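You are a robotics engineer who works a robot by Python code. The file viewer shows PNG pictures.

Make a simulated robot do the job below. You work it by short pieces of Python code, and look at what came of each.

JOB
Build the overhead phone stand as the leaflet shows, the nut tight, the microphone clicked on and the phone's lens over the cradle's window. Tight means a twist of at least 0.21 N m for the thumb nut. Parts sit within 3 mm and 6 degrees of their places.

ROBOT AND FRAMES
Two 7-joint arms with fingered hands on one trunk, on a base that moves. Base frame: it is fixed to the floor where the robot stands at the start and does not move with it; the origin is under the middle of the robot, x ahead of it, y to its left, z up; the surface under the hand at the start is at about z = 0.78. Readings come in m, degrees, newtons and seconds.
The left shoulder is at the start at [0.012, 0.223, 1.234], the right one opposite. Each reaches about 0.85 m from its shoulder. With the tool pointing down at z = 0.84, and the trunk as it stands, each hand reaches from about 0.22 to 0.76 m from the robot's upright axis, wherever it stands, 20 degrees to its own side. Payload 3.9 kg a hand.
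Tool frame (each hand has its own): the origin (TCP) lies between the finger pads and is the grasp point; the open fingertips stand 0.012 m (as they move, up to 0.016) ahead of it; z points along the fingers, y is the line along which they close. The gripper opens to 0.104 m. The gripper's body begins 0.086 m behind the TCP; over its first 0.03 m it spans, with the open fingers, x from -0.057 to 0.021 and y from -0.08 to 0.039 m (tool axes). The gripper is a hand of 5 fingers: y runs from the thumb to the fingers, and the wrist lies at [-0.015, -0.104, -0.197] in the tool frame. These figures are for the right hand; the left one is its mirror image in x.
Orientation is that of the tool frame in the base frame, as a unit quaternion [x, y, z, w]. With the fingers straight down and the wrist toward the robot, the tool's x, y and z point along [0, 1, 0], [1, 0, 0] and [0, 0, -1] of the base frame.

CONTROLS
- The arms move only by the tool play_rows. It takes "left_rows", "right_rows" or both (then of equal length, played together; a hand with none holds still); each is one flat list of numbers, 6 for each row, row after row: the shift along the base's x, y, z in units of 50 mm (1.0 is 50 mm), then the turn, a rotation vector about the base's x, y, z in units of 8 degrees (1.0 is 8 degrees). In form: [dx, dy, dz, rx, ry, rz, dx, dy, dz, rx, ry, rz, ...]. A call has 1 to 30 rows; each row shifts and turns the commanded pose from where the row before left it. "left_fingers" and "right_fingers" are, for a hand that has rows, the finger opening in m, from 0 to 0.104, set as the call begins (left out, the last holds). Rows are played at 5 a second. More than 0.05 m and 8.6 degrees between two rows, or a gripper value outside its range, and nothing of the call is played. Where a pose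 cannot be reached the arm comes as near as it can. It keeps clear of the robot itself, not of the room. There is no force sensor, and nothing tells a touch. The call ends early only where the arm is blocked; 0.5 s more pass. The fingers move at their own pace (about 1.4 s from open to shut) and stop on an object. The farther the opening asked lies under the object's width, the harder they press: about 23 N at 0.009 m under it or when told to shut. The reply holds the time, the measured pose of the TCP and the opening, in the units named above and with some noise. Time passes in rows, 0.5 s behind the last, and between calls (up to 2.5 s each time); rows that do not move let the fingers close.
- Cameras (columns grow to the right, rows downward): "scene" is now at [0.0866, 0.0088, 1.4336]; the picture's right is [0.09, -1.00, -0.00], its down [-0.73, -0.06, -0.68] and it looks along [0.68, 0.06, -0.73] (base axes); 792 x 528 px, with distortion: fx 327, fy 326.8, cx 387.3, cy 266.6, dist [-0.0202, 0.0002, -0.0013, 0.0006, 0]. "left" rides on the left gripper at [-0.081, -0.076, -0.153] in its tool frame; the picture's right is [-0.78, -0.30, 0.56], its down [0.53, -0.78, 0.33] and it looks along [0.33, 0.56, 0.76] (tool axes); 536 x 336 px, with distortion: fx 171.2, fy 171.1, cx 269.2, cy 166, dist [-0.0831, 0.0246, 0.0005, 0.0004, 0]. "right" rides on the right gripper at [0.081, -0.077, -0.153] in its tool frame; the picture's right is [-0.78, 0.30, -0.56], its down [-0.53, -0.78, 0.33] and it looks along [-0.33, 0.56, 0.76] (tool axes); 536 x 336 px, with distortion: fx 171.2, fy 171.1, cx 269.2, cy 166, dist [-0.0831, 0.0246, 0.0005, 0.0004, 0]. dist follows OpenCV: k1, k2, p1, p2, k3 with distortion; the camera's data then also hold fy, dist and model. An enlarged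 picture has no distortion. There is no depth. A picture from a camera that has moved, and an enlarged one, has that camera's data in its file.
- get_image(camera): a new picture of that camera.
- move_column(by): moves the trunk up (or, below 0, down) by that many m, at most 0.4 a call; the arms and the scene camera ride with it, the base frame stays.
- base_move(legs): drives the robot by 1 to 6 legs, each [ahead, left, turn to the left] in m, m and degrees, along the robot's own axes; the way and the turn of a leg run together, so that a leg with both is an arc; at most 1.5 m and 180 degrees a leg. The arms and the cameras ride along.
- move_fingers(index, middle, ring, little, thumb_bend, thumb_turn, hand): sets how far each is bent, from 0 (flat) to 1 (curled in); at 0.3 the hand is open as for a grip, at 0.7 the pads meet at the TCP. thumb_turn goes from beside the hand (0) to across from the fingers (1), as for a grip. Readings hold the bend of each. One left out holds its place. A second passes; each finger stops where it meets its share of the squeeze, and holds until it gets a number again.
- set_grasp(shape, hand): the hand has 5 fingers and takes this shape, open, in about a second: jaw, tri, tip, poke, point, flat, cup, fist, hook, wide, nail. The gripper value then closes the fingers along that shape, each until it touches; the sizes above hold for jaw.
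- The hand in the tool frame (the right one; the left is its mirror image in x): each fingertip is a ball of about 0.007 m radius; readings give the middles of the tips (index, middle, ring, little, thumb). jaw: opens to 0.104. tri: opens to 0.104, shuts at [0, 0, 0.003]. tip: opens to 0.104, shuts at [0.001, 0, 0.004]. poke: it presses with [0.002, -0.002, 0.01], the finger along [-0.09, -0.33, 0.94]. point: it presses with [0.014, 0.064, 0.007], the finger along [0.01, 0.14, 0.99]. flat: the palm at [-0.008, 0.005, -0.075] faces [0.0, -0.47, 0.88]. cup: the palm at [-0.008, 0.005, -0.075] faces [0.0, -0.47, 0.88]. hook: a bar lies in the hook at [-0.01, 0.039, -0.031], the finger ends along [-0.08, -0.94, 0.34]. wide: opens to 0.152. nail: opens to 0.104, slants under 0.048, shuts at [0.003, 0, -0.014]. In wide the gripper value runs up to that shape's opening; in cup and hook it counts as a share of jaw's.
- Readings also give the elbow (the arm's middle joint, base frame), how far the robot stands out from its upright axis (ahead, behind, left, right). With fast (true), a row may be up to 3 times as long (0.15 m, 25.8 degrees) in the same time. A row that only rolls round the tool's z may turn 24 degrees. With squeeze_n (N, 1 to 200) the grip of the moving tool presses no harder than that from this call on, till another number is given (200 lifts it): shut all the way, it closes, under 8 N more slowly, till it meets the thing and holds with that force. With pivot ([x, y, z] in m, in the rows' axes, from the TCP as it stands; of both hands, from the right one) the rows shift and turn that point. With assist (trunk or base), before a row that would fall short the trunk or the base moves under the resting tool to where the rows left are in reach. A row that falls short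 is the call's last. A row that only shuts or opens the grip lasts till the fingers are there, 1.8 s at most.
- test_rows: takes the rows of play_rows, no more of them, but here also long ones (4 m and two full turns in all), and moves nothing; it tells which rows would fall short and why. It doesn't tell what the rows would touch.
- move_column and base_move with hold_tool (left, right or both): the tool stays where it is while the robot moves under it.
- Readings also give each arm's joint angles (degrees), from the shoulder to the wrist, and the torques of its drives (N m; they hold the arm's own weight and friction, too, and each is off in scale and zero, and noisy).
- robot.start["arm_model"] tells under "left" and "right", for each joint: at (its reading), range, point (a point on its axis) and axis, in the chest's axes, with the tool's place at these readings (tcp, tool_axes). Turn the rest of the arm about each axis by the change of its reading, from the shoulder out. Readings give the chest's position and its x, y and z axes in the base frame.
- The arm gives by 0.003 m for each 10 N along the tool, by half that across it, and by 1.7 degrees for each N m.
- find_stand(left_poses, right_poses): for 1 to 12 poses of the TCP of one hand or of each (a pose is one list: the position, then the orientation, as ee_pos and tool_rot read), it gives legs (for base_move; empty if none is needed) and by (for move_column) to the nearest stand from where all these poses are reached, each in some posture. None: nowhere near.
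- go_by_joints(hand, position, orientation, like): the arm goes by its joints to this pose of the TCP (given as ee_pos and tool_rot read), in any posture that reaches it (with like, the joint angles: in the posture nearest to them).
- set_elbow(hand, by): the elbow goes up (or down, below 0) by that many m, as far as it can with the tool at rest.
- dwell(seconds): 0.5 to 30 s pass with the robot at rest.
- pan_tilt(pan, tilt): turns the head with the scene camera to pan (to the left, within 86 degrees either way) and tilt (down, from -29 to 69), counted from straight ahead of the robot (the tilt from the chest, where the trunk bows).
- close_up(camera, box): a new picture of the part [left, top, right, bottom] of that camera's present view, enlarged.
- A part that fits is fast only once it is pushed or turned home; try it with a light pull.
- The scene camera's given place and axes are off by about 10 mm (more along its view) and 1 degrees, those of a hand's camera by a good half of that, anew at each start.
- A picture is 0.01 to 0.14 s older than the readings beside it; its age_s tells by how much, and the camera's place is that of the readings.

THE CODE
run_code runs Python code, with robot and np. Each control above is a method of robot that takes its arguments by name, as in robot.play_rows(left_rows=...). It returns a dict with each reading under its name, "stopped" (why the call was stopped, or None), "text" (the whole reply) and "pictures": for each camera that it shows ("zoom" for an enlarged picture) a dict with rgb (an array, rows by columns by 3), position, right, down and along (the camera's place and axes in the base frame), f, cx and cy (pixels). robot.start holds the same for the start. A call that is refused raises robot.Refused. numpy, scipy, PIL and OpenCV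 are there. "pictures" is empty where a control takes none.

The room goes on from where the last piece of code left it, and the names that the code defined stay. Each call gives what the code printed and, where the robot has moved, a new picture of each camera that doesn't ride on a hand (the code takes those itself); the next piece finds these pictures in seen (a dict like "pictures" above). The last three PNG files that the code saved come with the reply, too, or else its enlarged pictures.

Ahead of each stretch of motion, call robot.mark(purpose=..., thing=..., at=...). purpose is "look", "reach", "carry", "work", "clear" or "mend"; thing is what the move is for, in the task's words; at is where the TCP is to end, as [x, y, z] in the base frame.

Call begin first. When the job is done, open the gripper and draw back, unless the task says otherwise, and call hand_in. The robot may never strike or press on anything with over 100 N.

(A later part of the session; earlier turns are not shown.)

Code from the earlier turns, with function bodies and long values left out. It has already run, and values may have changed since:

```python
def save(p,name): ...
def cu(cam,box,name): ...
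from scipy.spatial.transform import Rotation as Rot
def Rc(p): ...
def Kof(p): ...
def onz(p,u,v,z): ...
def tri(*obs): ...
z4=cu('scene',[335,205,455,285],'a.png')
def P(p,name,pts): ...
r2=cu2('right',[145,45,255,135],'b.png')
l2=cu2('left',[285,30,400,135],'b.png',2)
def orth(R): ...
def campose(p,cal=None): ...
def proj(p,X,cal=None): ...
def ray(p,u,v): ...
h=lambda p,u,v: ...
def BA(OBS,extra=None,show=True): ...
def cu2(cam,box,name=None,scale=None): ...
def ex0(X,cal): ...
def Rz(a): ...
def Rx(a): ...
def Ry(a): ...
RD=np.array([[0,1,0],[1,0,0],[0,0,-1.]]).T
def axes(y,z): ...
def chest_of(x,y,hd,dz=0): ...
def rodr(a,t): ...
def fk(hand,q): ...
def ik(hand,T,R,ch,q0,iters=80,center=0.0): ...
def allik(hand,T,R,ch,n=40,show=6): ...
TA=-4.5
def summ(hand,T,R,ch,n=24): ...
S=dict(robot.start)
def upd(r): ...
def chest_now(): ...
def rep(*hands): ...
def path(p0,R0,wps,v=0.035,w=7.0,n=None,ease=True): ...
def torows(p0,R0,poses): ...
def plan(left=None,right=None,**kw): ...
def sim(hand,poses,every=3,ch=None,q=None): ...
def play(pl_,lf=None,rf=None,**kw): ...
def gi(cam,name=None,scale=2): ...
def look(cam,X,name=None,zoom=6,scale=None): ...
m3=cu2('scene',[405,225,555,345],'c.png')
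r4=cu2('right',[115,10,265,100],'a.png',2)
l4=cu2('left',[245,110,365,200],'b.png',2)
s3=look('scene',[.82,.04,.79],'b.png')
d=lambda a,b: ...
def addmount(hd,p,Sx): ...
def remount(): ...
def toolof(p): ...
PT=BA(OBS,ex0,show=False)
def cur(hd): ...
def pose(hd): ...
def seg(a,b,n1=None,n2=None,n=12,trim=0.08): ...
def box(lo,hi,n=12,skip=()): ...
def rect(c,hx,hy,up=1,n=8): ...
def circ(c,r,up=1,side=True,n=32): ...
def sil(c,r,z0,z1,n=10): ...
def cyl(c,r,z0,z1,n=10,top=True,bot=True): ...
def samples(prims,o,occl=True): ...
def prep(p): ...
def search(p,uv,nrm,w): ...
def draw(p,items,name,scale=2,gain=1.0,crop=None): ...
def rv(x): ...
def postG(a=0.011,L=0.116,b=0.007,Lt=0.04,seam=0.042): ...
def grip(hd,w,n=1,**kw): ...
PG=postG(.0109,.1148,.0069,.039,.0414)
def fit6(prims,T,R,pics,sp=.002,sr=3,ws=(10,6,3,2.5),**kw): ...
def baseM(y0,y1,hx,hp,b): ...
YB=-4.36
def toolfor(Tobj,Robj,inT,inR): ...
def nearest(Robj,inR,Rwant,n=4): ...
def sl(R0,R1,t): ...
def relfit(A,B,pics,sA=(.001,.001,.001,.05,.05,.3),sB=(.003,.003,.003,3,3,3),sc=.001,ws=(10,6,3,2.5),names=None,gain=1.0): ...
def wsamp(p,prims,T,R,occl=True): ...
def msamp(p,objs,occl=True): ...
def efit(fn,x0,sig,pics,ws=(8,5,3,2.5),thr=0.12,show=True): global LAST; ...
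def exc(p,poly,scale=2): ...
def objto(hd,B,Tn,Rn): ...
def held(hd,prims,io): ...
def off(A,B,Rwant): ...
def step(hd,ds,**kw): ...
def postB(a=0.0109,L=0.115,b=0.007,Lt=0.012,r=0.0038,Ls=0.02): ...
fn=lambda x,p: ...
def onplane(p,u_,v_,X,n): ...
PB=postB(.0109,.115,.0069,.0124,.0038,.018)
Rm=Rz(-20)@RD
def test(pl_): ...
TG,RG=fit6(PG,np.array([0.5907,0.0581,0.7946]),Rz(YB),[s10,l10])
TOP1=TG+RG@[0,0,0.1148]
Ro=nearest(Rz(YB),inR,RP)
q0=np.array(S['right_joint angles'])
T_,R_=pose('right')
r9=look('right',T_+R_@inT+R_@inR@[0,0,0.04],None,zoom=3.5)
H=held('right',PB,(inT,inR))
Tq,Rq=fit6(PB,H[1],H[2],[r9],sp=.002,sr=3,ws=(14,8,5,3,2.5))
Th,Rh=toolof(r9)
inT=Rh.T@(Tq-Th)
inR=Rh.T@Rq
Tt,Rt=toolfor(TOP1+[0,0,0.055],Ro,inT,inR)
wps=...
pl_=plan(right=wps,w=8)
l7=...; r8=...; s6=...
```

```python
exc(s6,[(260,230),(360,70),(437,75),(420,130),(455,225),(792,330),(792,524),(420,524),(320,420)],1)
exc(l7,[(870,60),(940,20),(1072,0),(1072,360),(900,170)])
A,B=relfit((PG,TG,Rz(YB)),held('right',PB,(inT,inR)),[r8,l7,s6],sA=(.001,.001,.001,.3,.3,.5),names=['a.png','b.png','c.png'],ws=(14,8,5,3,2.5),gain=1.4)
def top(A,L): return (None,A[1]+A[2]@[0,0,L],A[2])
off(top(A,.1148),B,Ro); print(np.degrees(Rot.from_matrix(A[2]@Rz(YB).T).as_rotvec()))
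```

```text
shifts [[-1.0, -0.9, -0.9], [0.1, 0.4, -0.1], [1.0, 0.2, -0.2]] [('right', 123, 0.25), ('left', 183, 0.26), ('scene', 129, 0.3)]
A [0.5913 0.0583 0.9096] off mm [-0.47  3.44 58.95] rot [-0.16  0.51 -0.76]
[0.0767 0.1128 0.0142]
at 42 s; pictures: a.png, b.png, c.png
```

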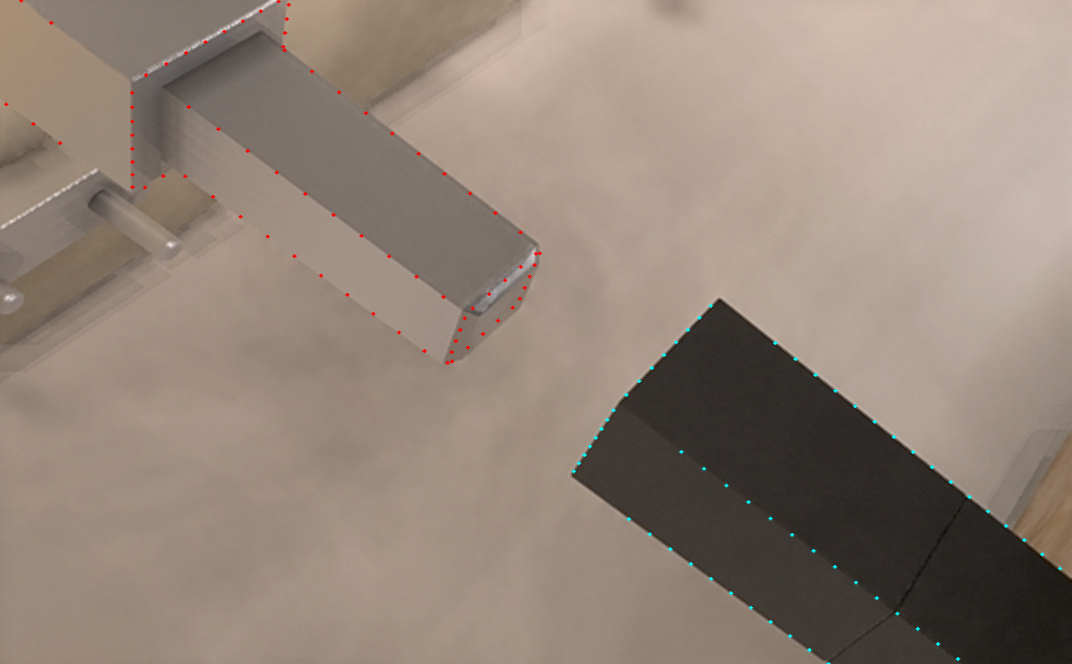

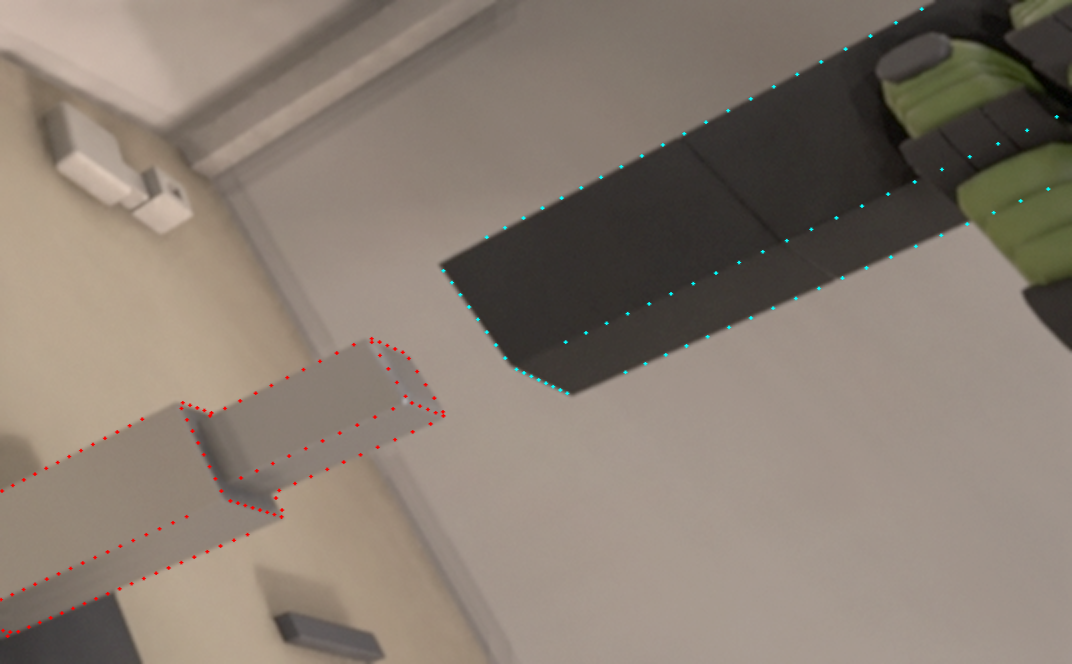

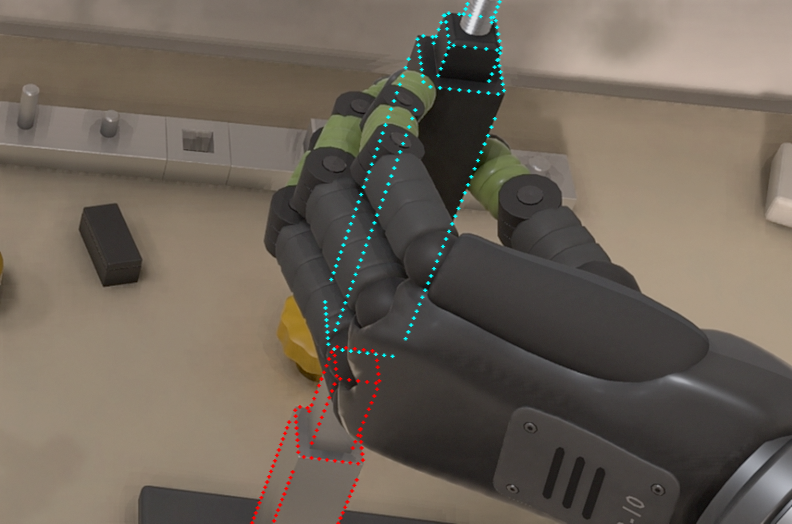

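```python
tg,io=objto('right',B,top(A,.1148)[1]+[0,0,0.0435],Ro)
robot.mark(purpose='carry',thing='upper post',at=tg[0].tolist())
play(plan(right=[tg],n=3)); rep('right')
r8=look('right',TOP1+[0,0,0.04],zoom=4); l7=look('left',TOP1+[0,0,0.04],zoom=4)
A,B=relfit(A,held('right',PB,io),[r8,l7],sA=(.001,.001,.001,.1,.1,.3),sB=(.002,.002,.002,.7,.7,.7),names=['a.png','b.png'],ws=(8,5,3,2.5),gain=1.3); off(top(A,.1148),B,Ro)
```

```text
right [0.5843 0.0575 1.0297] y [ 0.001  0.993 -0.117] z [ 1.    -0.003 -0.024] open 0.0158 q [13.0, 57.6, -34.8, 124.5, 2.6, -13.1, -43.7] elb [0.1707, -0.2503, 1.0577]
t 43.4 stopped None base [0.1019, 0.2432, -0.4] out [0.569, 0.336, 0.305, 0.574]
shifts [[-0.4, -0.8, -0.2], [0.3, 0.0, -0.3]] [('right', 145, 0.21), ('left', 225, 0.27)]
A [0.5915 0.0575 0.9093] off mm [-2.1  -0.15 42.49] rot [ 0.2   0.25 -0.26]
at 43 s; pictures: scene, a.png, b.png
```

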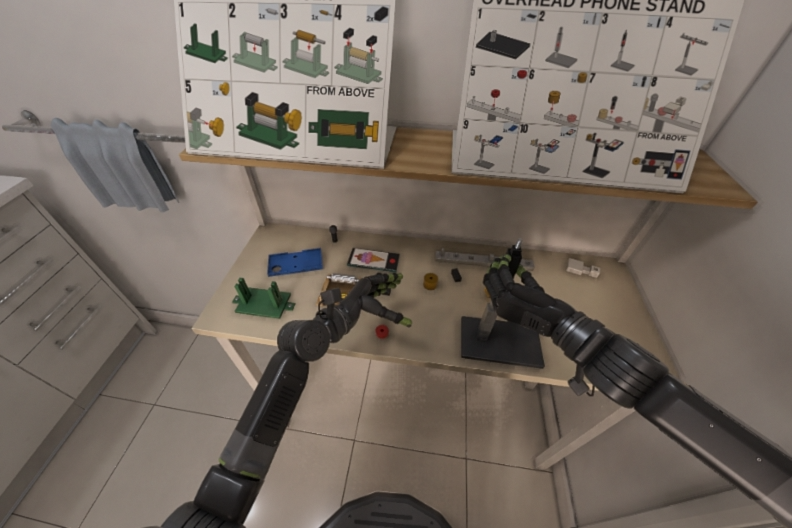

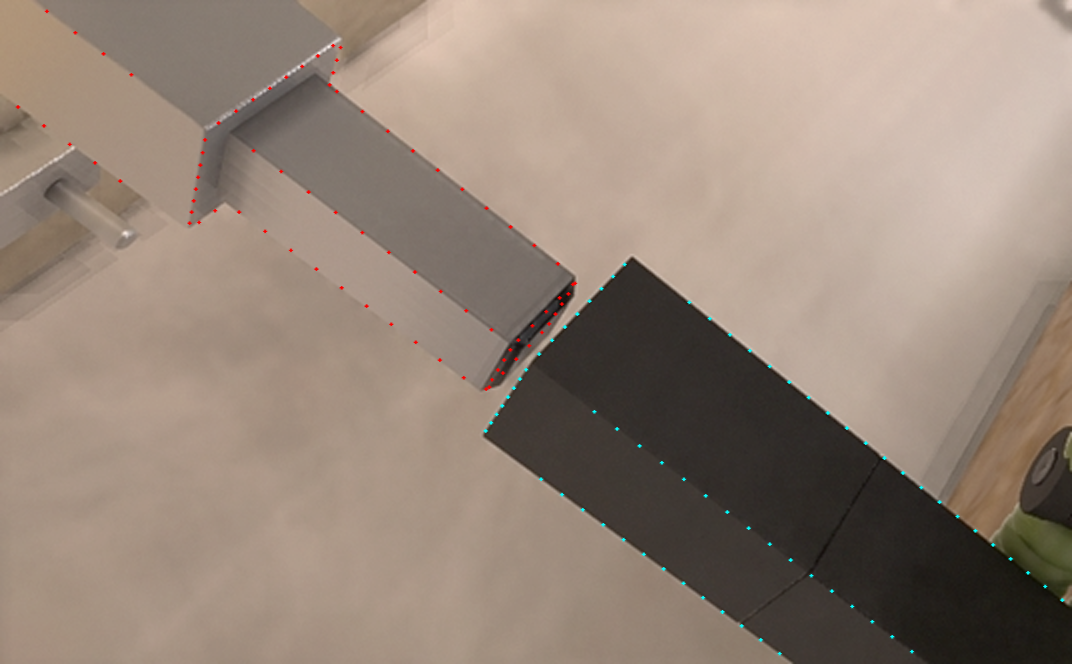

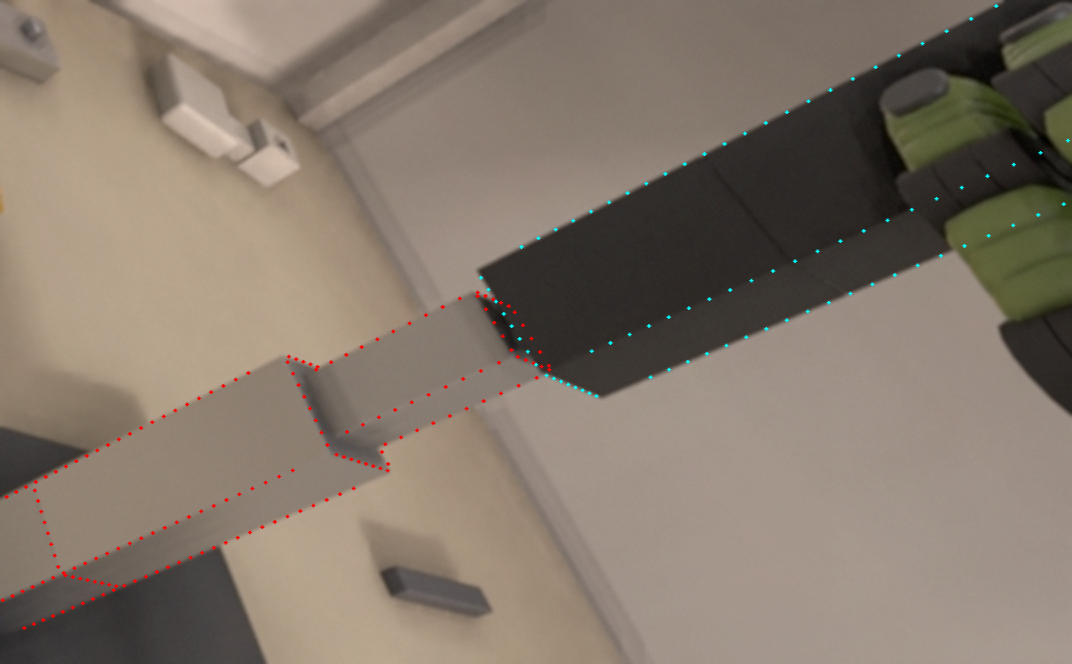

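```python
_,io=objto('right',B,A[1],Ro)
step('right',[(1.9,0.1,-1.0)]); rep('right')
r8=look('right',TOP1+[0,0,0.04],zoom=4); l7=look('left',TOP1+[0,0,0.04],zoom=4)
A,B=relfit(A,held('right',PB,io),[r8,l7],sA=(.001,.001,.001,.1,.1,.3),sB=(.002,.002,.002,.7,.7,.7),ws=(6,4,3,2.5),gain=1.3); off(top(A,.1148),B,Ro)
e=(B[1]-top(A,.1148)[1])*1000
if np.hypot(*e[:2])<1.2:
    step('right',[(-e[0]*.7,-e[1]*.7,-1.5),(0,0,-3),(0,0,-4),(0,0,-5)]); rep('right'); print(S['right_joint torques'])
    r8=look('right',TOP1+[0,0,0.04],zoom=4); l7=look('left',TOP1+[0,0,0.04],zoom=4); H=held('right',PB,io)
    A,B=relfit(A,H,[r8,l7],sA=(.001,.001,.001,.3,.3,.3),sB=(.002,.002,.002,.7,.7,.7),names=['a.png','b.png'],ws=(8,5,3,2.5),gain=1.3); off(top(A,.1148),B,Ro); print('slip',(B[1]-H[1])*1000)
```

```text
right [0.586  0.059  1.0303] y [ 0.001  0.993 -0.117] z [ 1.    -0.003 -0.023] open 0.0158 q [13.2, 57.6, -34.9, 124.2, 2.6, -12.9, -43.7] elb [0.1673, -0.248, 1.0586]
t 43.8 stopped None base [0.1019, 0.2432, -0.4] out [0.569, 0.336, 0.305, 0.574]
shifts [[0.1, 0.6, 0.6], [-0.1, -0.4, -0.6]] [('right', 144, 0.19), ('left', 224, 0.25)]
A [0.5917 0.058  0.9094] off mm [-1.09 -0.59 42.06] rot [ 0.14  0.28 -0.22]
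at 44 s; pictures: scene, 228_zoom.png, 230_zoom.png
```

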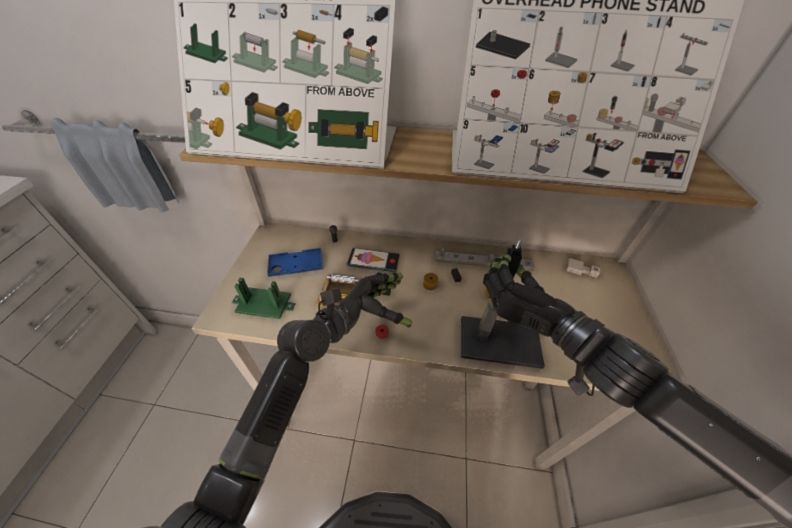

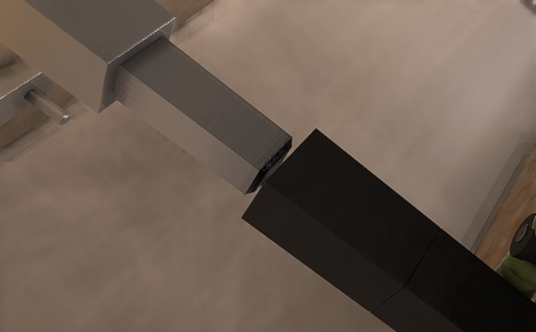

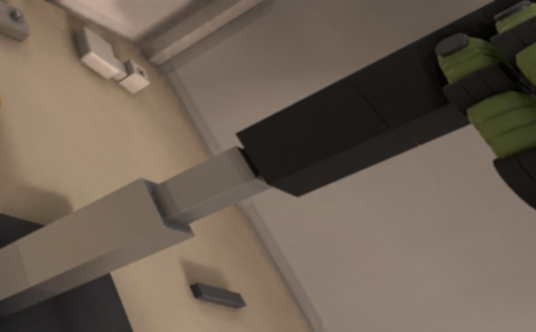

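```python
_,io=objto('right',B,A[1],Ro)
step('right',[(1.2,0.6,-1.0),(0,0,-2.5),(0,0,-4),(0,0,-5)]); rep('right'); print(S['right_joint torques'])
r8=look('right',TOP1+[0,0,0.04],zoom=4); l7=look('left',TOP1+[0,0,0.04],zoom=4); H=held('right',PB,io)
A,B=relfit(A,H,[r8,l7],sA=(.001,.001,.001,.3,.3,.3),sB=(.002,.002,.002,.7,.7,.7),names=['a.png','b.png'],ws=(8,5,3,2.5),gain=1.3); off(top(A,.1148),B,Ro); print('slip',(B[1]-H[1])*1000)
```

```text
right [0.5868 0.0587 1.0176] y [ 0.001  0.993 -0.117] z [ 1.    -0.004 -0.021] open 0.0164 q [12.2, 56.2, -34.9, 122.4, 1.4, -11.4, -44.2] elb [0.1684, -0.2461, 1.0476]
t 45.0 stopped None base [0.1019, 0.2432, -0.4] out [0.569, 0.336, 0.305, 0.57]
[6.84, 7.28, 5.68, 7.17, -0.13, 0.27, -0.18]
shifts [[-0.6, -0.1, 0.3], [0.2, -0.1, -0.3]] [('right', 129, 0.12), ('left', 211, 0.21)]
A [0.5915 0.0575 0.9096] off mm [ 0.12 -0.35 29.04] rot [-0.23  0.77  0.22]
slip [-0.0019 -0.0624 -0.2599]
at 45 s; pictures: scene, a.png, b.png
```

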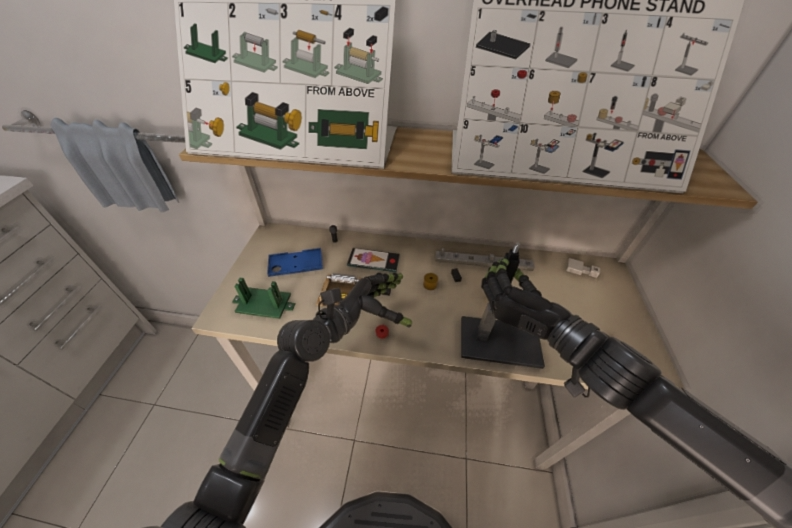

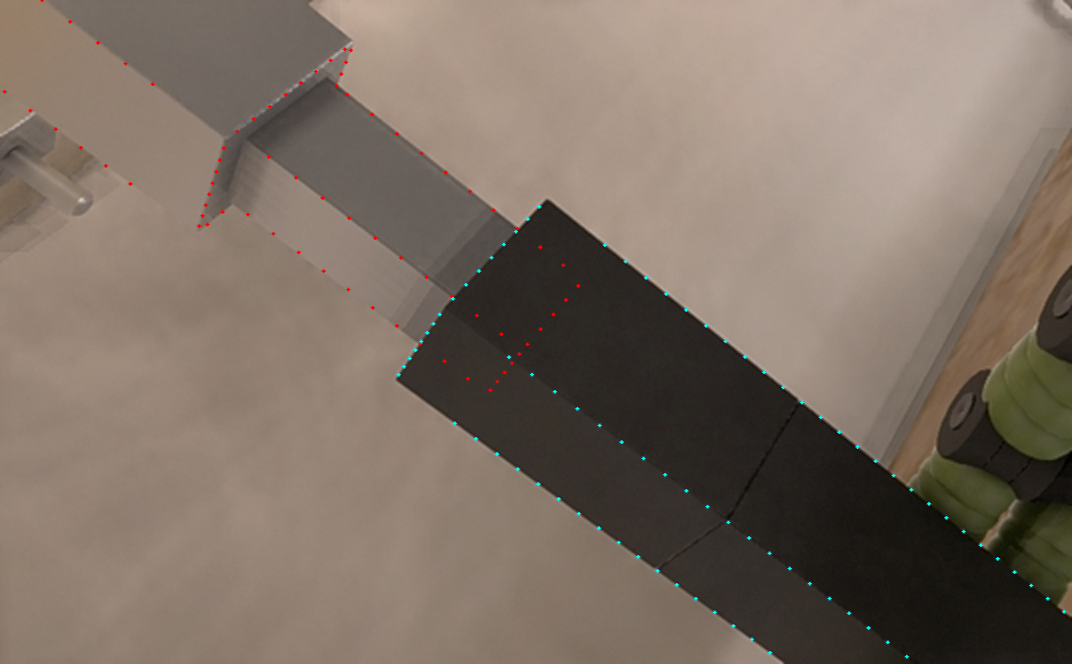

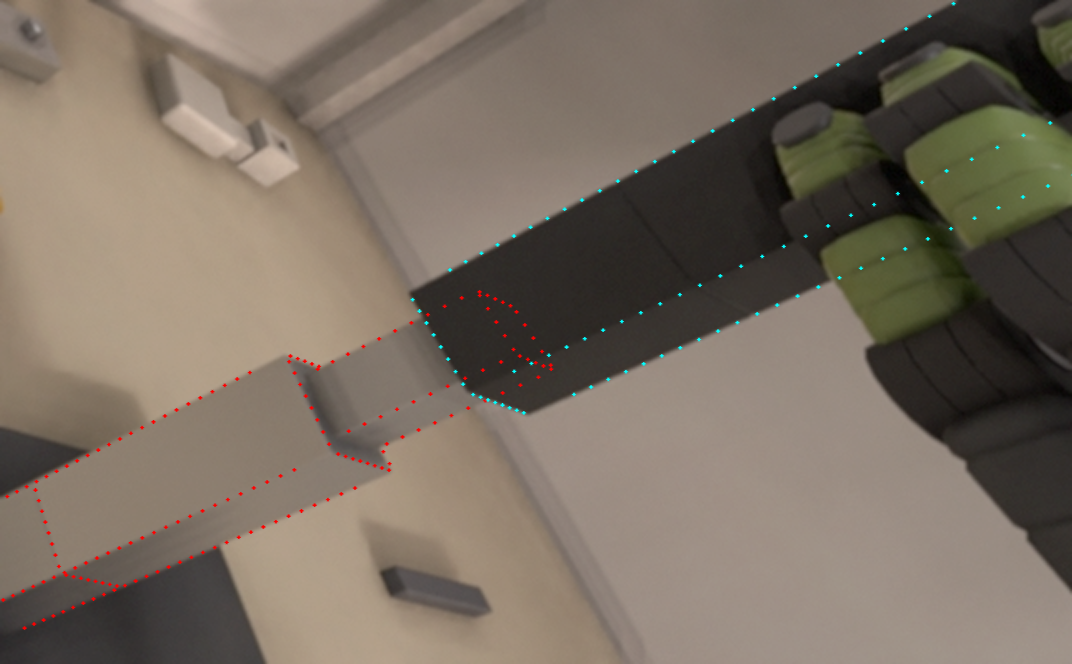

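```python
step('right',[(-0.4,0,-5),(-0.3,0,-7),(0,0,-7),(0,0,-6),(0,0,-4),(0,0,-2.5),(0,0,-1.5)]); rep('right'); print(S['right_joint torques'])
r8=look('right',TOP1+[0,0,0.02],zoom=4); l7=look('left',TOP1+[0,0,0.02],zoom=4); H=held('right',PB,io)
A,B=relfit(A,H,[r8,l7],sA=(.001,.001,.001,.3,.3,.3),sB=(.002,.002,.002,.7,.7,.7),names=['a.png','b.png'],ws=(8,5,3,2.5),gain=1.3); off(top(A,.1148),B,Ro); print('slip',(B[1]-H[1])*1000)
# boom model: origin = centre of the square hole on the top face, +y toward the long pin
def boomM(y0=-.176,y1=.100,hw=.014,t=.012,hh=.0074,y_w=.084,r_w=.0035,h_w=.024,y_m=.042,r_m=.0035,h_m=.010,y_q=-.055,a_q=.005,h_q=.017,y_s=-.118,r_s=.003,h_s=.008,y_b=-.158,r_b=.005,h_b=.008):
    return (box([-hw,y0,-t],[hw,y1,0],n=(6,50,3))+rect([0,0,0],hh,hh,n=6)+sil([0,y_w],r_w,0.002,h_w-.001,8)+circ([0,y_w,h_w],r_w*.8,1,False,8)+sil([0,y_m],r_m,0.001,h_m-.001,5)+circ([0,y_m,h_m],r_m*.8,1,False,8)
      +box([-a_q,y_q-a_q,0],[a_q,y_q+a_q,h_q],n=(3,3,5))+sil([0,y_s],r_s,0,h_s-.001,4)+circ([0,y_s,h_s],r_s*.8,1,False,8)+sil([0,y_b],r_b,0,h_b-.001,4)+circ([0,y_b,h_b],r_b*.85,1,False,10))
for nm,(uu,vv) in {'mic pin':(263,171),'small':(623,213)}.items(): print(nm,[Rz(3.2)@(onz(s3,uu,vv,z)-PT['bhole']) for z in(0.802,0.806)])
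for n in('pin1','sqpeg','bigpin','boomR','boomRn','boomLn'): print(n,Rz(3.2)@(PT[n]-PT['bhole']))
```

```text
right [0.5862 0.0618 0.9874] y [-0.001  0.993 -0.116] z [ 1.    -0.001 -0.013] open 0.0164 q [8.2, 52.5, -33.8, 118.5, -2.1, -7.4, -45.7] elb [0.1537, -0.235, 1.0322]
t 46.9 stopped None base [0.1019, 0.2432, -0.4] out [0.568, 0.337, 0.305, 0.557]
[4.07, 8.39, 2.83, 5.24, 0.21, -0.35, -0.01]
shifts [[-0.2, 0.5, -0.3], [0.1, 0.0, 0.7]] [('right', 115, 0.1), ('left', 205, 0.29)]
A [0.5914 0.0591 0.9096] off mm [-0.06 -0.02  0.43] rot [-0.45  0.16  0.43]
slip [-0.2564 -1.294   1.394 ]
mic pin [array([0.0029, 0.043 , 0.0074]), array([-0.0008,  0.0432,  0.0114])]
small [array([-0.0008, -0.1177,  0.0074]), array([-0.0045, -0.1165,  0.0114])]
pin1 [-0.0002  0.0832  0.0238]
sqpeg [ 0.0004 -0.055   0.0167]
bigpin [-0.0019 -0.1579  0.0075]
boomR [ 0.014  -0.1757 -0.0003]
boomRn [-0.0148 -0.1752 -0.0002]
boomLn [-0.0146  0.1    -0.0003]
at 47 s; pictures: scene, a.png, b.png
```

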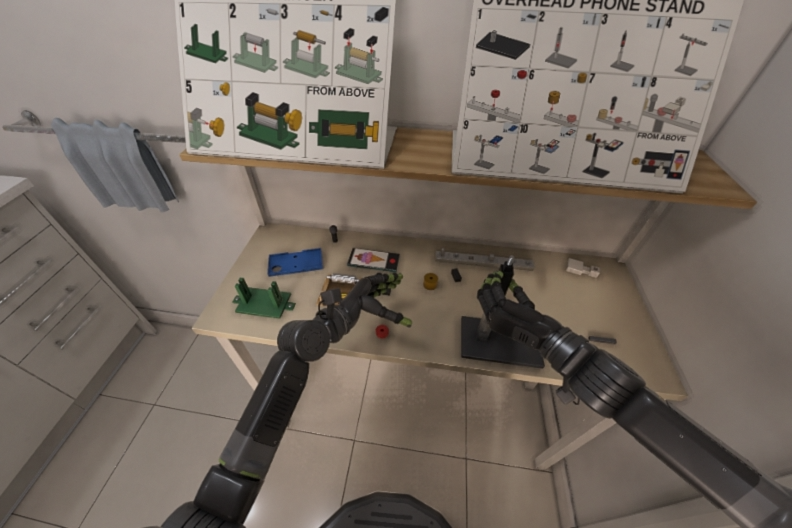

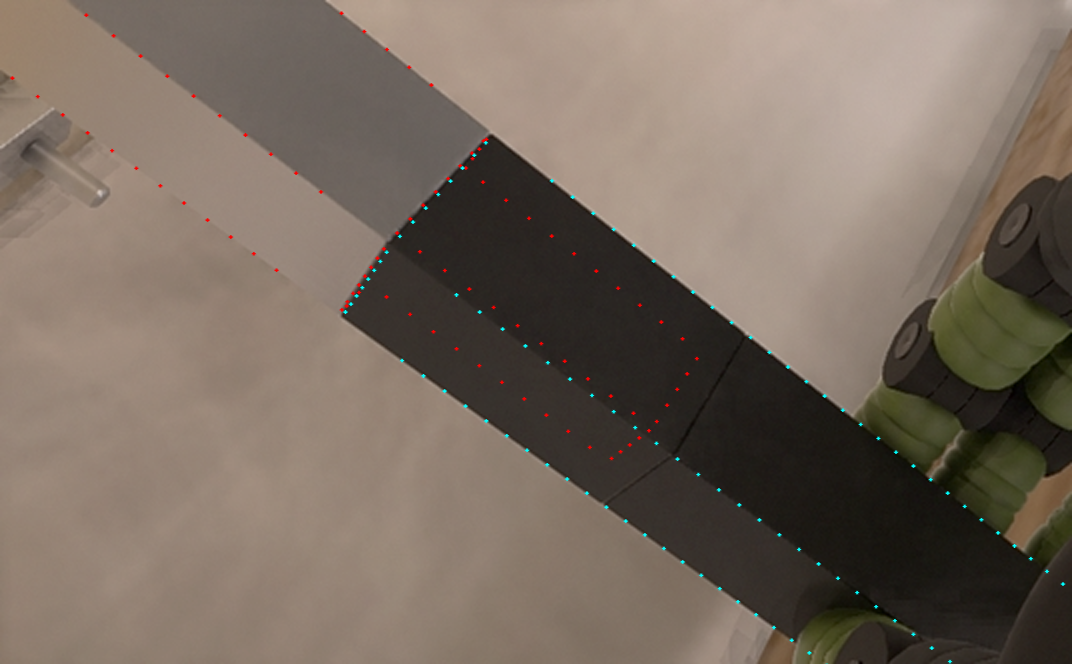

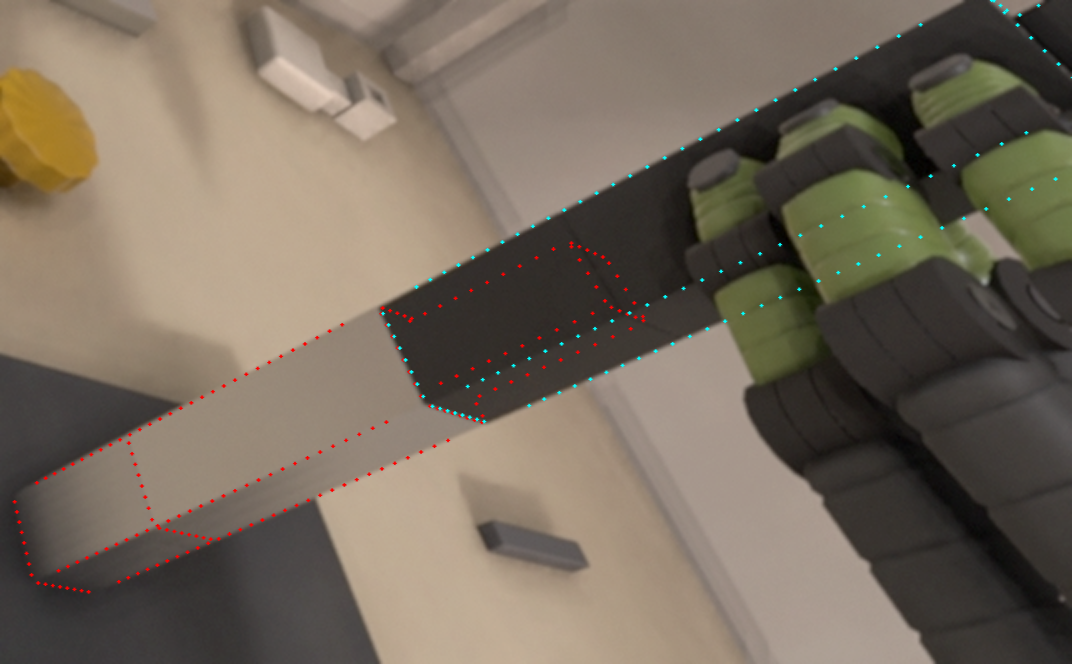

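```python
POSTB=B
keys=['y0','y1','hw','t','hh','y_w','r_w','h_w','y_m','r_m','h_m','y_q','a_q','h_q','y_s','r_s','h_s','y_b','r_b','h_b']
d0=np.array([-.1755,.100,.0143,.012,.0074,.083,.0037,.024,.043,.0037,.009,-.055,.005,.0167,-.1177,.003,.007,-.158,.005,.007])
pics=[s3,z4,m3,r2,r4,l2,l4]; ids={id(p):i for i,p in enumerate(pics)}
fn=lambda x,p:(boomM(*x[4:24]),PT['bhole']+x[:3]+x[24+3*ids[id(p)]:27+3*ids[id(p)]],Rz(x[3]))
x=efit(fn,np.r_[0,0,0,-3.2,d0,np.zeros(21)],np.r_[.001,.001,.001,.5,np.ones(20)*.001,np.ones(21)*.0008],pics,ws=(4,3,2.5),show=False); print(LAST)
print(PT['bhole']+x[:3],x[3],dict(zip(keys,(x[4:24]*1000).round(1).tolist())))
draw(s3,[fn(x,s3)],'a.png',scale=2,crop=(120,110,780,300)); draw(r4,[fn(x,r4)],'b.png')
BD=dict(zip(keys,x[4:24])); BOOM=boomM(**BD); TBm=PT['bhole']+x[:3]; YBm=x[3]
```

```text
[('scene', 290, 0.36), ('scene', 272, 0.49), ('scene', 297, 0.24), ('right', 299, 0.43), ('right', 177, 0.45), ('left', 291, 0.77), ('left', 293, 0.6)]
[0.8531 0.0563 0.7948] -3.541596395462648 {'y0': -175.3, 'y1': 100.1, 'hw': 15.0, 't': 11.4, 'hh': 7.2, 'y_w': 83.1, 'r_w': 4.1, 'h_w': 23.8, 'y_m': 43.0, 'r_m': 4.2, 'h_m': 10.4, 'y_q': -55.0, 'a_q': 5.0, 'h_q': 16.8, 'y_s': -118.2, 'r_s': 3.0, 'h_s': 6.3, 'y_b': -158.3, 'r_b': 5.3, 'h_b': 6.6}
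at 47 s; pictures: a.png, b.png
```

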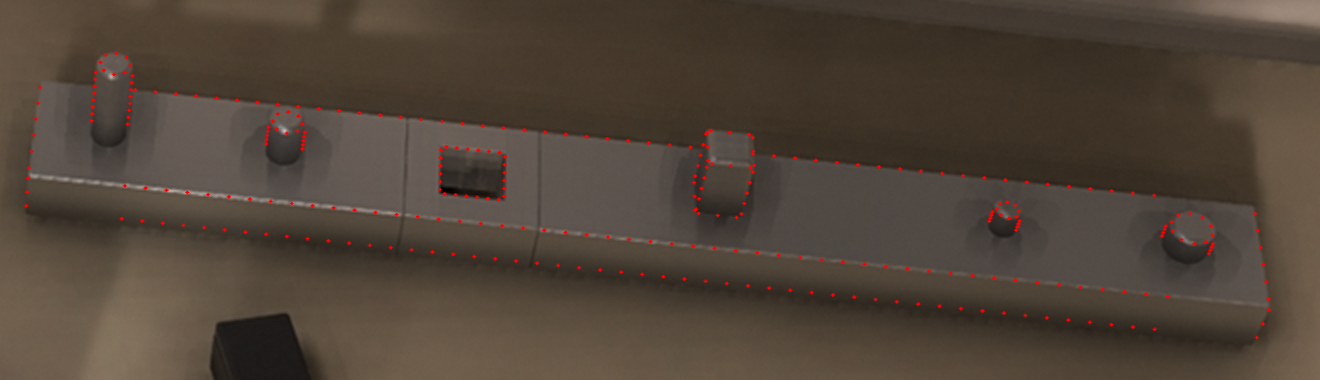

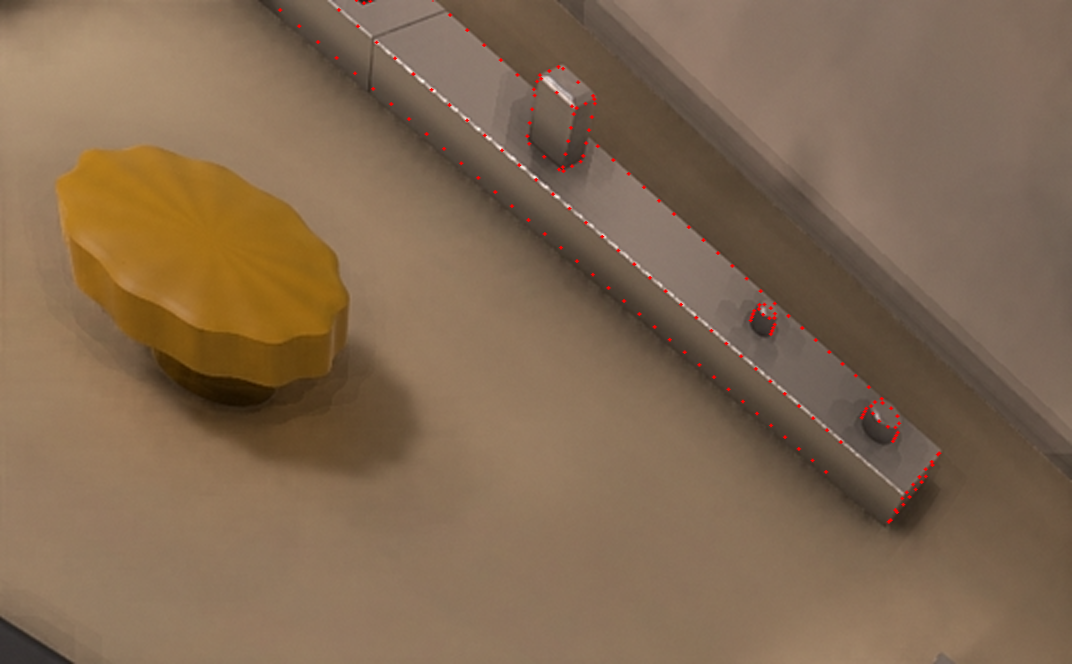

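```python
def handpts(hd,op=0.06):
    ty=op/2+0.007; Pn=[]
    for x_ in(0.006,-0.011,-0.028,-0.043):
        z_=0.004 if x_>-0.02 else (0 if x_>-0.04 else -0.014)
        Pn+=[(x_,ty,z_,.008,'tip'),(x_,0.028+ty*.55,-0.028,.011,'pip'),(x_,0.026,-0.075,.014,'mcp')]
    Pn+=[(0,-ty,0.003,.008,'thumbtip'),(0,-0.02-ty*.6,-0.03,.012,'thumb'),(0.003,-0.04,-0.07,.02,'thumbbase'),(-.015,-.02,-.11,.04,'palm'),(-.015,-.06,-.14,.045,'flange'),(-.015,-.104,-.197,.06,'wrist'),(.082,-.077,-.153,.028,'cam'),(.045,-.075,-.155,.02,'bracket')]
    A_=np.array([q[:4] for q in Pn]); 
    if hd=='left': A_[:,0]*=-1
    return A_[:,:3],A_[:,3],[q[4] for q in Pn]
RW=Rz(-4.4)
def obox(c,lo,hi,R=RW): return (np.array(c,float),R,np.array(lo,float),np.array(hi,float))
WORLD={'post':obox([.5914,.0585,0],[-.011,-.011,.79],[.011,.011,1.056]),
 'shelf':obox([.7015,-.383,0],[0,0,1.102],[.21,1.15,1.122]),'leaflets':obox([.7015,-.383,0],[0.0,.12,1.12],[.2,1.1,1.45]),
 'back':obox([.932,.008,0],[0,-1,0],[.1,1,2]),'wall':obox([.68,-.397,0],[-2,-.1,0],[1,0,2]),'doorframe':obox([.68,-.397,0],[-.6,-.1,0],[-.36,0.02,2]),
 'table':obox([.932,.008,0],[-.415,-.4,.76],[0,.78,.7825]),'knob':obox([.726,.012,0],[-.025,-.025,.78],[.025,.025,.814])}
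def bdist(X,b):
    c,R,lo,hi=b; Y=(X-c)@R; d=np.maximum(lo-Y,Y-hi); return np.linalg.norm(np.maximum(d,0),axis=1)+np.minimum(d.max(1),0)
def clear(hd,poses,op=0.06,load=None,ch=None,q=None,skip=(),lim=0.035):
    q=np.array(S[hd+'_joint angles']) if q is None else q; Hp,Hr,Hn=handpts(hd,op); best={}; ch=ch or chest_now(); worst=0
    for i,(T,R) in enumerate(poses):
        q,e,pts=ik(hd,T,R,ch,q); worst=max(worst,e); el,wr=pts[3],pts[5]
        X=[T+Hp@R.T,np.array([el+(wr-el)*t for t in np.linspace(0,.85,8)])]; r=[Hr,np.r_[.068,np.ones(7)*.05]]; nm=Hn+['elbow']+['forearm']*7
        if load is not None: X.append(T+load@R.T); r.append(np.zeros(len(load))); nm=nm+['load']*len(load)
        X=np.vstack(X); r=np.concatenate(r)
        for k,b in WORLD.items():
            if k in skip: continue
            d=bdist(X,b)-r
            for j in np.where(d<lim)[0]:
                if (k,nm[j]) not in best or d[j]<best[k,nm[j]][0]: best[k,nm[j]]=(round(float(d[j]),3),i)
    print(hd,len(poses),'rows; end q',q.round(0),'elbow',el.round(2),'ikerr',round(worst,4),'|',{a+'/'+b:v for (a,b),v in best.items()}); return q
T_,R_=pose('right'); Rg=Rz(YBm)@RD
wps=[(T_+[-0.036,-0.002,0.0],R_),([0.548,-0.045,0.97],sl(R_,Rg,.15)),([0.62,-0.10,0.90],sl(R_,Rg,.7)),([0.72,-0.075,0.85],Rg)]
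pl_=plan(right=wps,w=8); q=clear('right',pl_['right'],op=0.1); test(pl_)
c,C=chest_now(); ch=(c+[0.1,-0.03,0],C)
Tg=TBm+Rz(YBm)@[0,-0.036,0]; Tg[2]=0.7945
q=clear('right',path(np.array([.82,-.105,.85]),Rg,[(Tg+[-.003,0,.035],Rg),(Tg,Rg)]),op=0.1,ch=ch,q=q)
```

```text
right 19 rows; end q [ 38.  17.  -8.  67.  17. -66.   4.] elbow [ 0.32 -0.08  1.  ] ikerr 0.0 | {'doorframe/elbow': (0.013, 3), 'post/tip': (0.015, 2), 'wall/elbow': (0.032, 3), 'post/cam': (0.011, 16)}
in reach
right 7 rows; end q [ 43.   4. -15.  50.   4. -55.  15.] elbow [ 0.45 -0.03  1.01] ikerr 0.0 | {'shelf/wrist': (-0.005, 0), 'shelf/forearm': (0.028, 1), 'leaflets/wrist': (0.013, 0), 'back/pip': (0.011, 6), 'back/tip': (0.016, 6), 'post/forearm': (0.007, 6), 'knob/thumbtip': (0.033, 4), 'table/tip': (0.0, 6), 'table/thumbtip': (0.001, 6), 'table/pip': (0.029, 6), 'table/thumb': (0.03, 6), 'knob/thumb': (0.034, 6)}
at 47 s; pictures: scene
```

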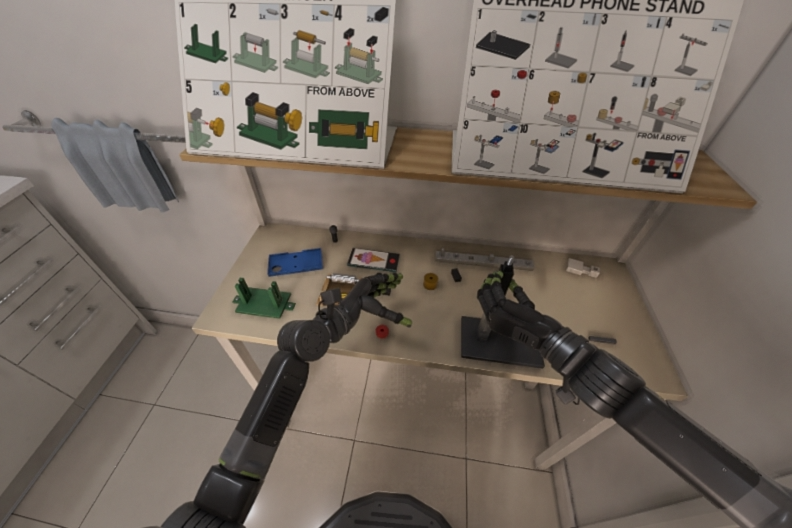

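```python
wps=[(T_+[-0.036,-0.002,-0.012],R_),([0.55,-0.025,0.92],sl(R_,Rg,.12)),([0.61,-0.10,0.87],sl(R_,Rg,.65)),([0.725,-0.09,0.835],Rg)]
pl_=plan(right=wps,w=8); q=clear('right',pl_['right'],op=0.1); test(pl_)
for dy in(-0.06,-0.08):
    for t in np.linspace(0,1,5):
        ch=(c+np.array([0.1,dy,0])*t,C); q2,e,pts=ik('right',wps[-1][0],Rg,ch,q if t==0 else q2)
    print(q2.round(0),pts[3])
    q3=clear('right',path(np.array(wps[-1][0]),Rg,[(Tg+[-.008,-.008,.032],Rg),(Tg,Rg)]),op=0.1,ch=ch,q=q2)
```

```text
right 20 rows; end q [ 39.  16.  -5.  62.  16. -63.  -0.] elbow [ 0.32 -0.07  1.  ] ikerr 0.0 | {'doorframe/elbow': (0.033, 0), 'post/tip': (0.01, 3), 'post/pip': (0.032, 4), 'post/cam': (0.021, 17)}
in reach
[ 19.  15.  -5.  94.  11. -75.   9.] [ 0.3322 -0.1231  0.9399]
right 7 rows; end q [ 43.  -0. -14.  49.  -1. -55.  17.] elbow [ 0.45 -0.04  1.01] ikerr 0.0 | {'shelf/wrist': (0.015, 3), 'knob/thumbtip': (0.008, 2), 'leaflets/wrist': (0.033, 3), 'post/forearm': (0.011, 6), 'back/pip': (0.011, 6), 'back/tip': (0.016, 6), 'table/tip': (0.0, 6), 'table/thumbtip': (0.001, 6), 'table/pip': (0.029, 6), 'table/thumb': (0.03, 6), 'knob/thumb': (0.034, 6)}
[ 20.  13.  -7.  94.   8. -75.  11.] [ 0.3338 -0.1323  0.9378]
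right 7 rows; end q [ 44.  -2. -14.  48.  -3. -55.  19.] elbow [ 0.45 -0.05  1.01] ikerr 0.0 | {'shelf/wrist': (0.015, 3), 'knob/thumbtip': (0.008, 2), 'leaflets/wrist': (0.033, 3), 'post/forearm': (0.014, 6), 'back/pip': (0.011, 6), 'back/tip': (0.016, 6), 'table/tip': (0.0, 6), 'table/thumbtip': (0.001, 6), 'table/pip': (0.029, 6), 'table/thumb': (0.03, 6), 'knob/thumb': (0.034, 6)}
at 47 s; pictures: scene
```

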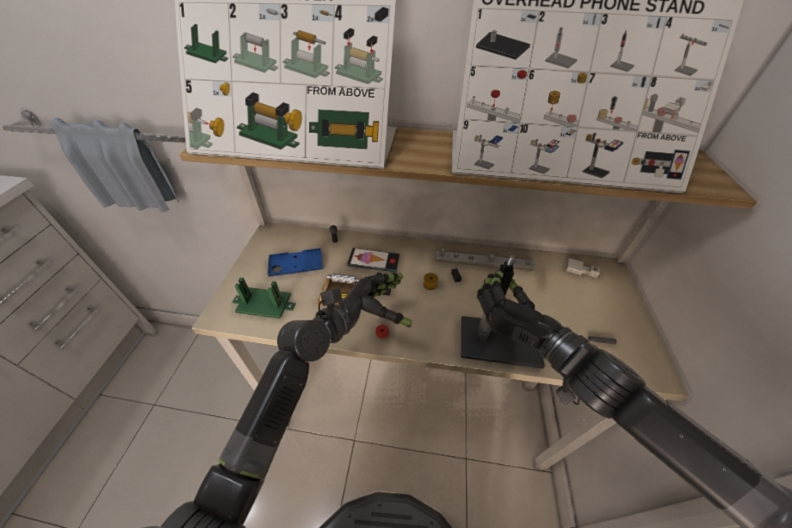

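```python
robot.mark(purpose='clear',thing='upper post',at=T_.tolist())
upd(robot.set_grasp(shape='tri',hand='right')); print(S['right_fingertips'],S['right_bend'])
T_,R_=pose('right')
wps=[(T_+[-0.04,-0.002,-0.012],R_),([0.545,-0.03,0.92],sl(R_,Rg,.12)),([0.605,-0.105,0.87],sl(R_,Rg,.65)),([0.725,-0.09,0.835],Rg)]
robot.mark(purpose='reach',thing='boom',at=[0.725,-0.09,0.835])
play(plan(right=wps,w=8)); rep('right')
upd(robot.base_move(legs=[[0.11,-0.06,0]],hold_tool='both')); rep()
q3=clear('right',path(*pose('right'),[(Tg+[-.008,-.008,.032],Rg),(Tg,Rg)]),op=0.1)
```

```text
[[0.0089, 0.0545, 0.0049], [-0.009, 0.054, 0.0056], [-0.0247, -0.0073, -0.0517], [-0.0359, -0.0095, -0.0564], [-0.001, -0.0543, 0.0032]] [0.33, 0.34, 0.93, 0.93, 0.34, 0.99]
right [ 0.7249 -0.092   0.8351] y [ 0.998 -0.065  0.004] z [ 0.004 -0.003 -1.   ] open 0.102 q [37.6, 16.8, -4.7, 64.1, 16.1, -63.5, 0.3] elb [0.319, -0.0721, 0.9966]
t 53.1 stopped None base [0.1019, 0.2432, -0.4] out [0.7, 0.336, 0.305, 0.396]
left [0.5981 0.2443 0.9123] y [0.978 0.207 0.001] z [ 0.196 -0.923 -0.332] open 0.1038 q [-13.4, 16.1, -9.8, 118.5, 53.7, -35.1, 36.7] elb [0.1666, 0.493, 0.9224]
right [ 0.7221 -0.0927  0.8371] y [ 0.998 -0.067  0.005] z [ 0.005 -0.003 -1.   ] open 0.102 q [17.2, 15.3, -4.8, 97.2, 10.6, -75.6, 10.0] elb [0.3299, -0.1256, 0.9402]
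t 56.3 stopped None base [0.2075, 0.1852, -0.5] out [0.59, 0.337, 0.374, 0.368]
right 8 rows; end q [ 41.   0. -14.  52.  -1. -57.  17.] elbow [ 0.45 -0.04  1.  ] ikerr 0.0 | {'shelf/wrist': (0.014, 3), 'knob/thumbtip': (0.011, 3), 'leaflets/wrist': (0.032, 3), 'post/forearm': (0.012, 7), 'back/tip': (0.016, 7), 'back/pip': (0.011, 7), 'table/tip': (0.0, 7), 'table/thumbtip': (0.001, 7), 'table/pip': (0.029, 7), 'table/thumb': (0.03, 7), 'knob/thumb': (0.034, 7)}
at 56 s; pictures: scene
```

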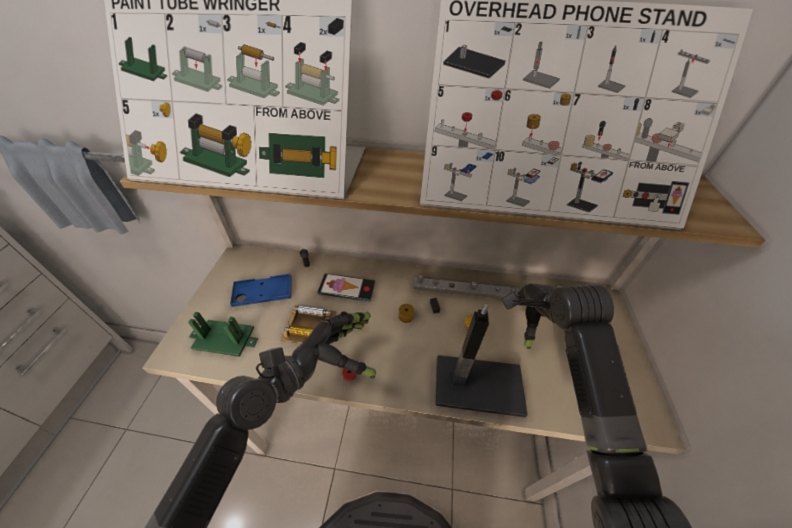

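```python
BASE=baseM(-0.1346,0.0451,0.0547,0.0412,0.007)[:13]
print(len(BASE))
BASE=box([-.0547,-.1346,-.012],[.0547,.0451,0],n=(14,22,2),skip=('z-',))
s11=look('scene',[.59,.02,.87],None,zoom=4); l11=look('left',[.59,.04,.88],None,zoom=2.5); s12=look('scene',[.59,.06,.98])
Tbs,Rbs=fit6(BASE,np.array([.5915,.059,.7939]),Rz(YB),[s11,l11],sp=[.004,.004,.001],sr=[.1,.1,3],ws=(16,10,6,3,2.5))
T2,R2=fit6(PB,np.array([.5914,.0585,.9098]),Rz(YB),[s12,l11],sp=.003,sr=1,ws=(16,10,6,3,2.5))
draw(s11,[(BASE,Tbs,Rbs),(PB,T2,R2)],'a.png',scale=1,gain=1.5);draw(l11,[(BASE,Tbs,Rbs),(PB,T2,R2)],'b.png',gain=1.5)
```

```text
13
fit [('scene', 77, 0.25), ('left', 70, 0.51)] sd [0.0002 0.0002 0.0004 0.0882 0.0949 0.134 ]
  d [-2.95  0.64  1.49] [0.02 0.02 0.9 ]
fit [('scene', 158, 0.18), ('left', 139, 0.54)] sd [0.0002 0.0001 0.0001 0.0786 0.1243 0.2533]
  d [-1.08  0.16  1.54] [-0.11 -0.17  0.95]
at 56 s; pictures: a.png, b.png
```

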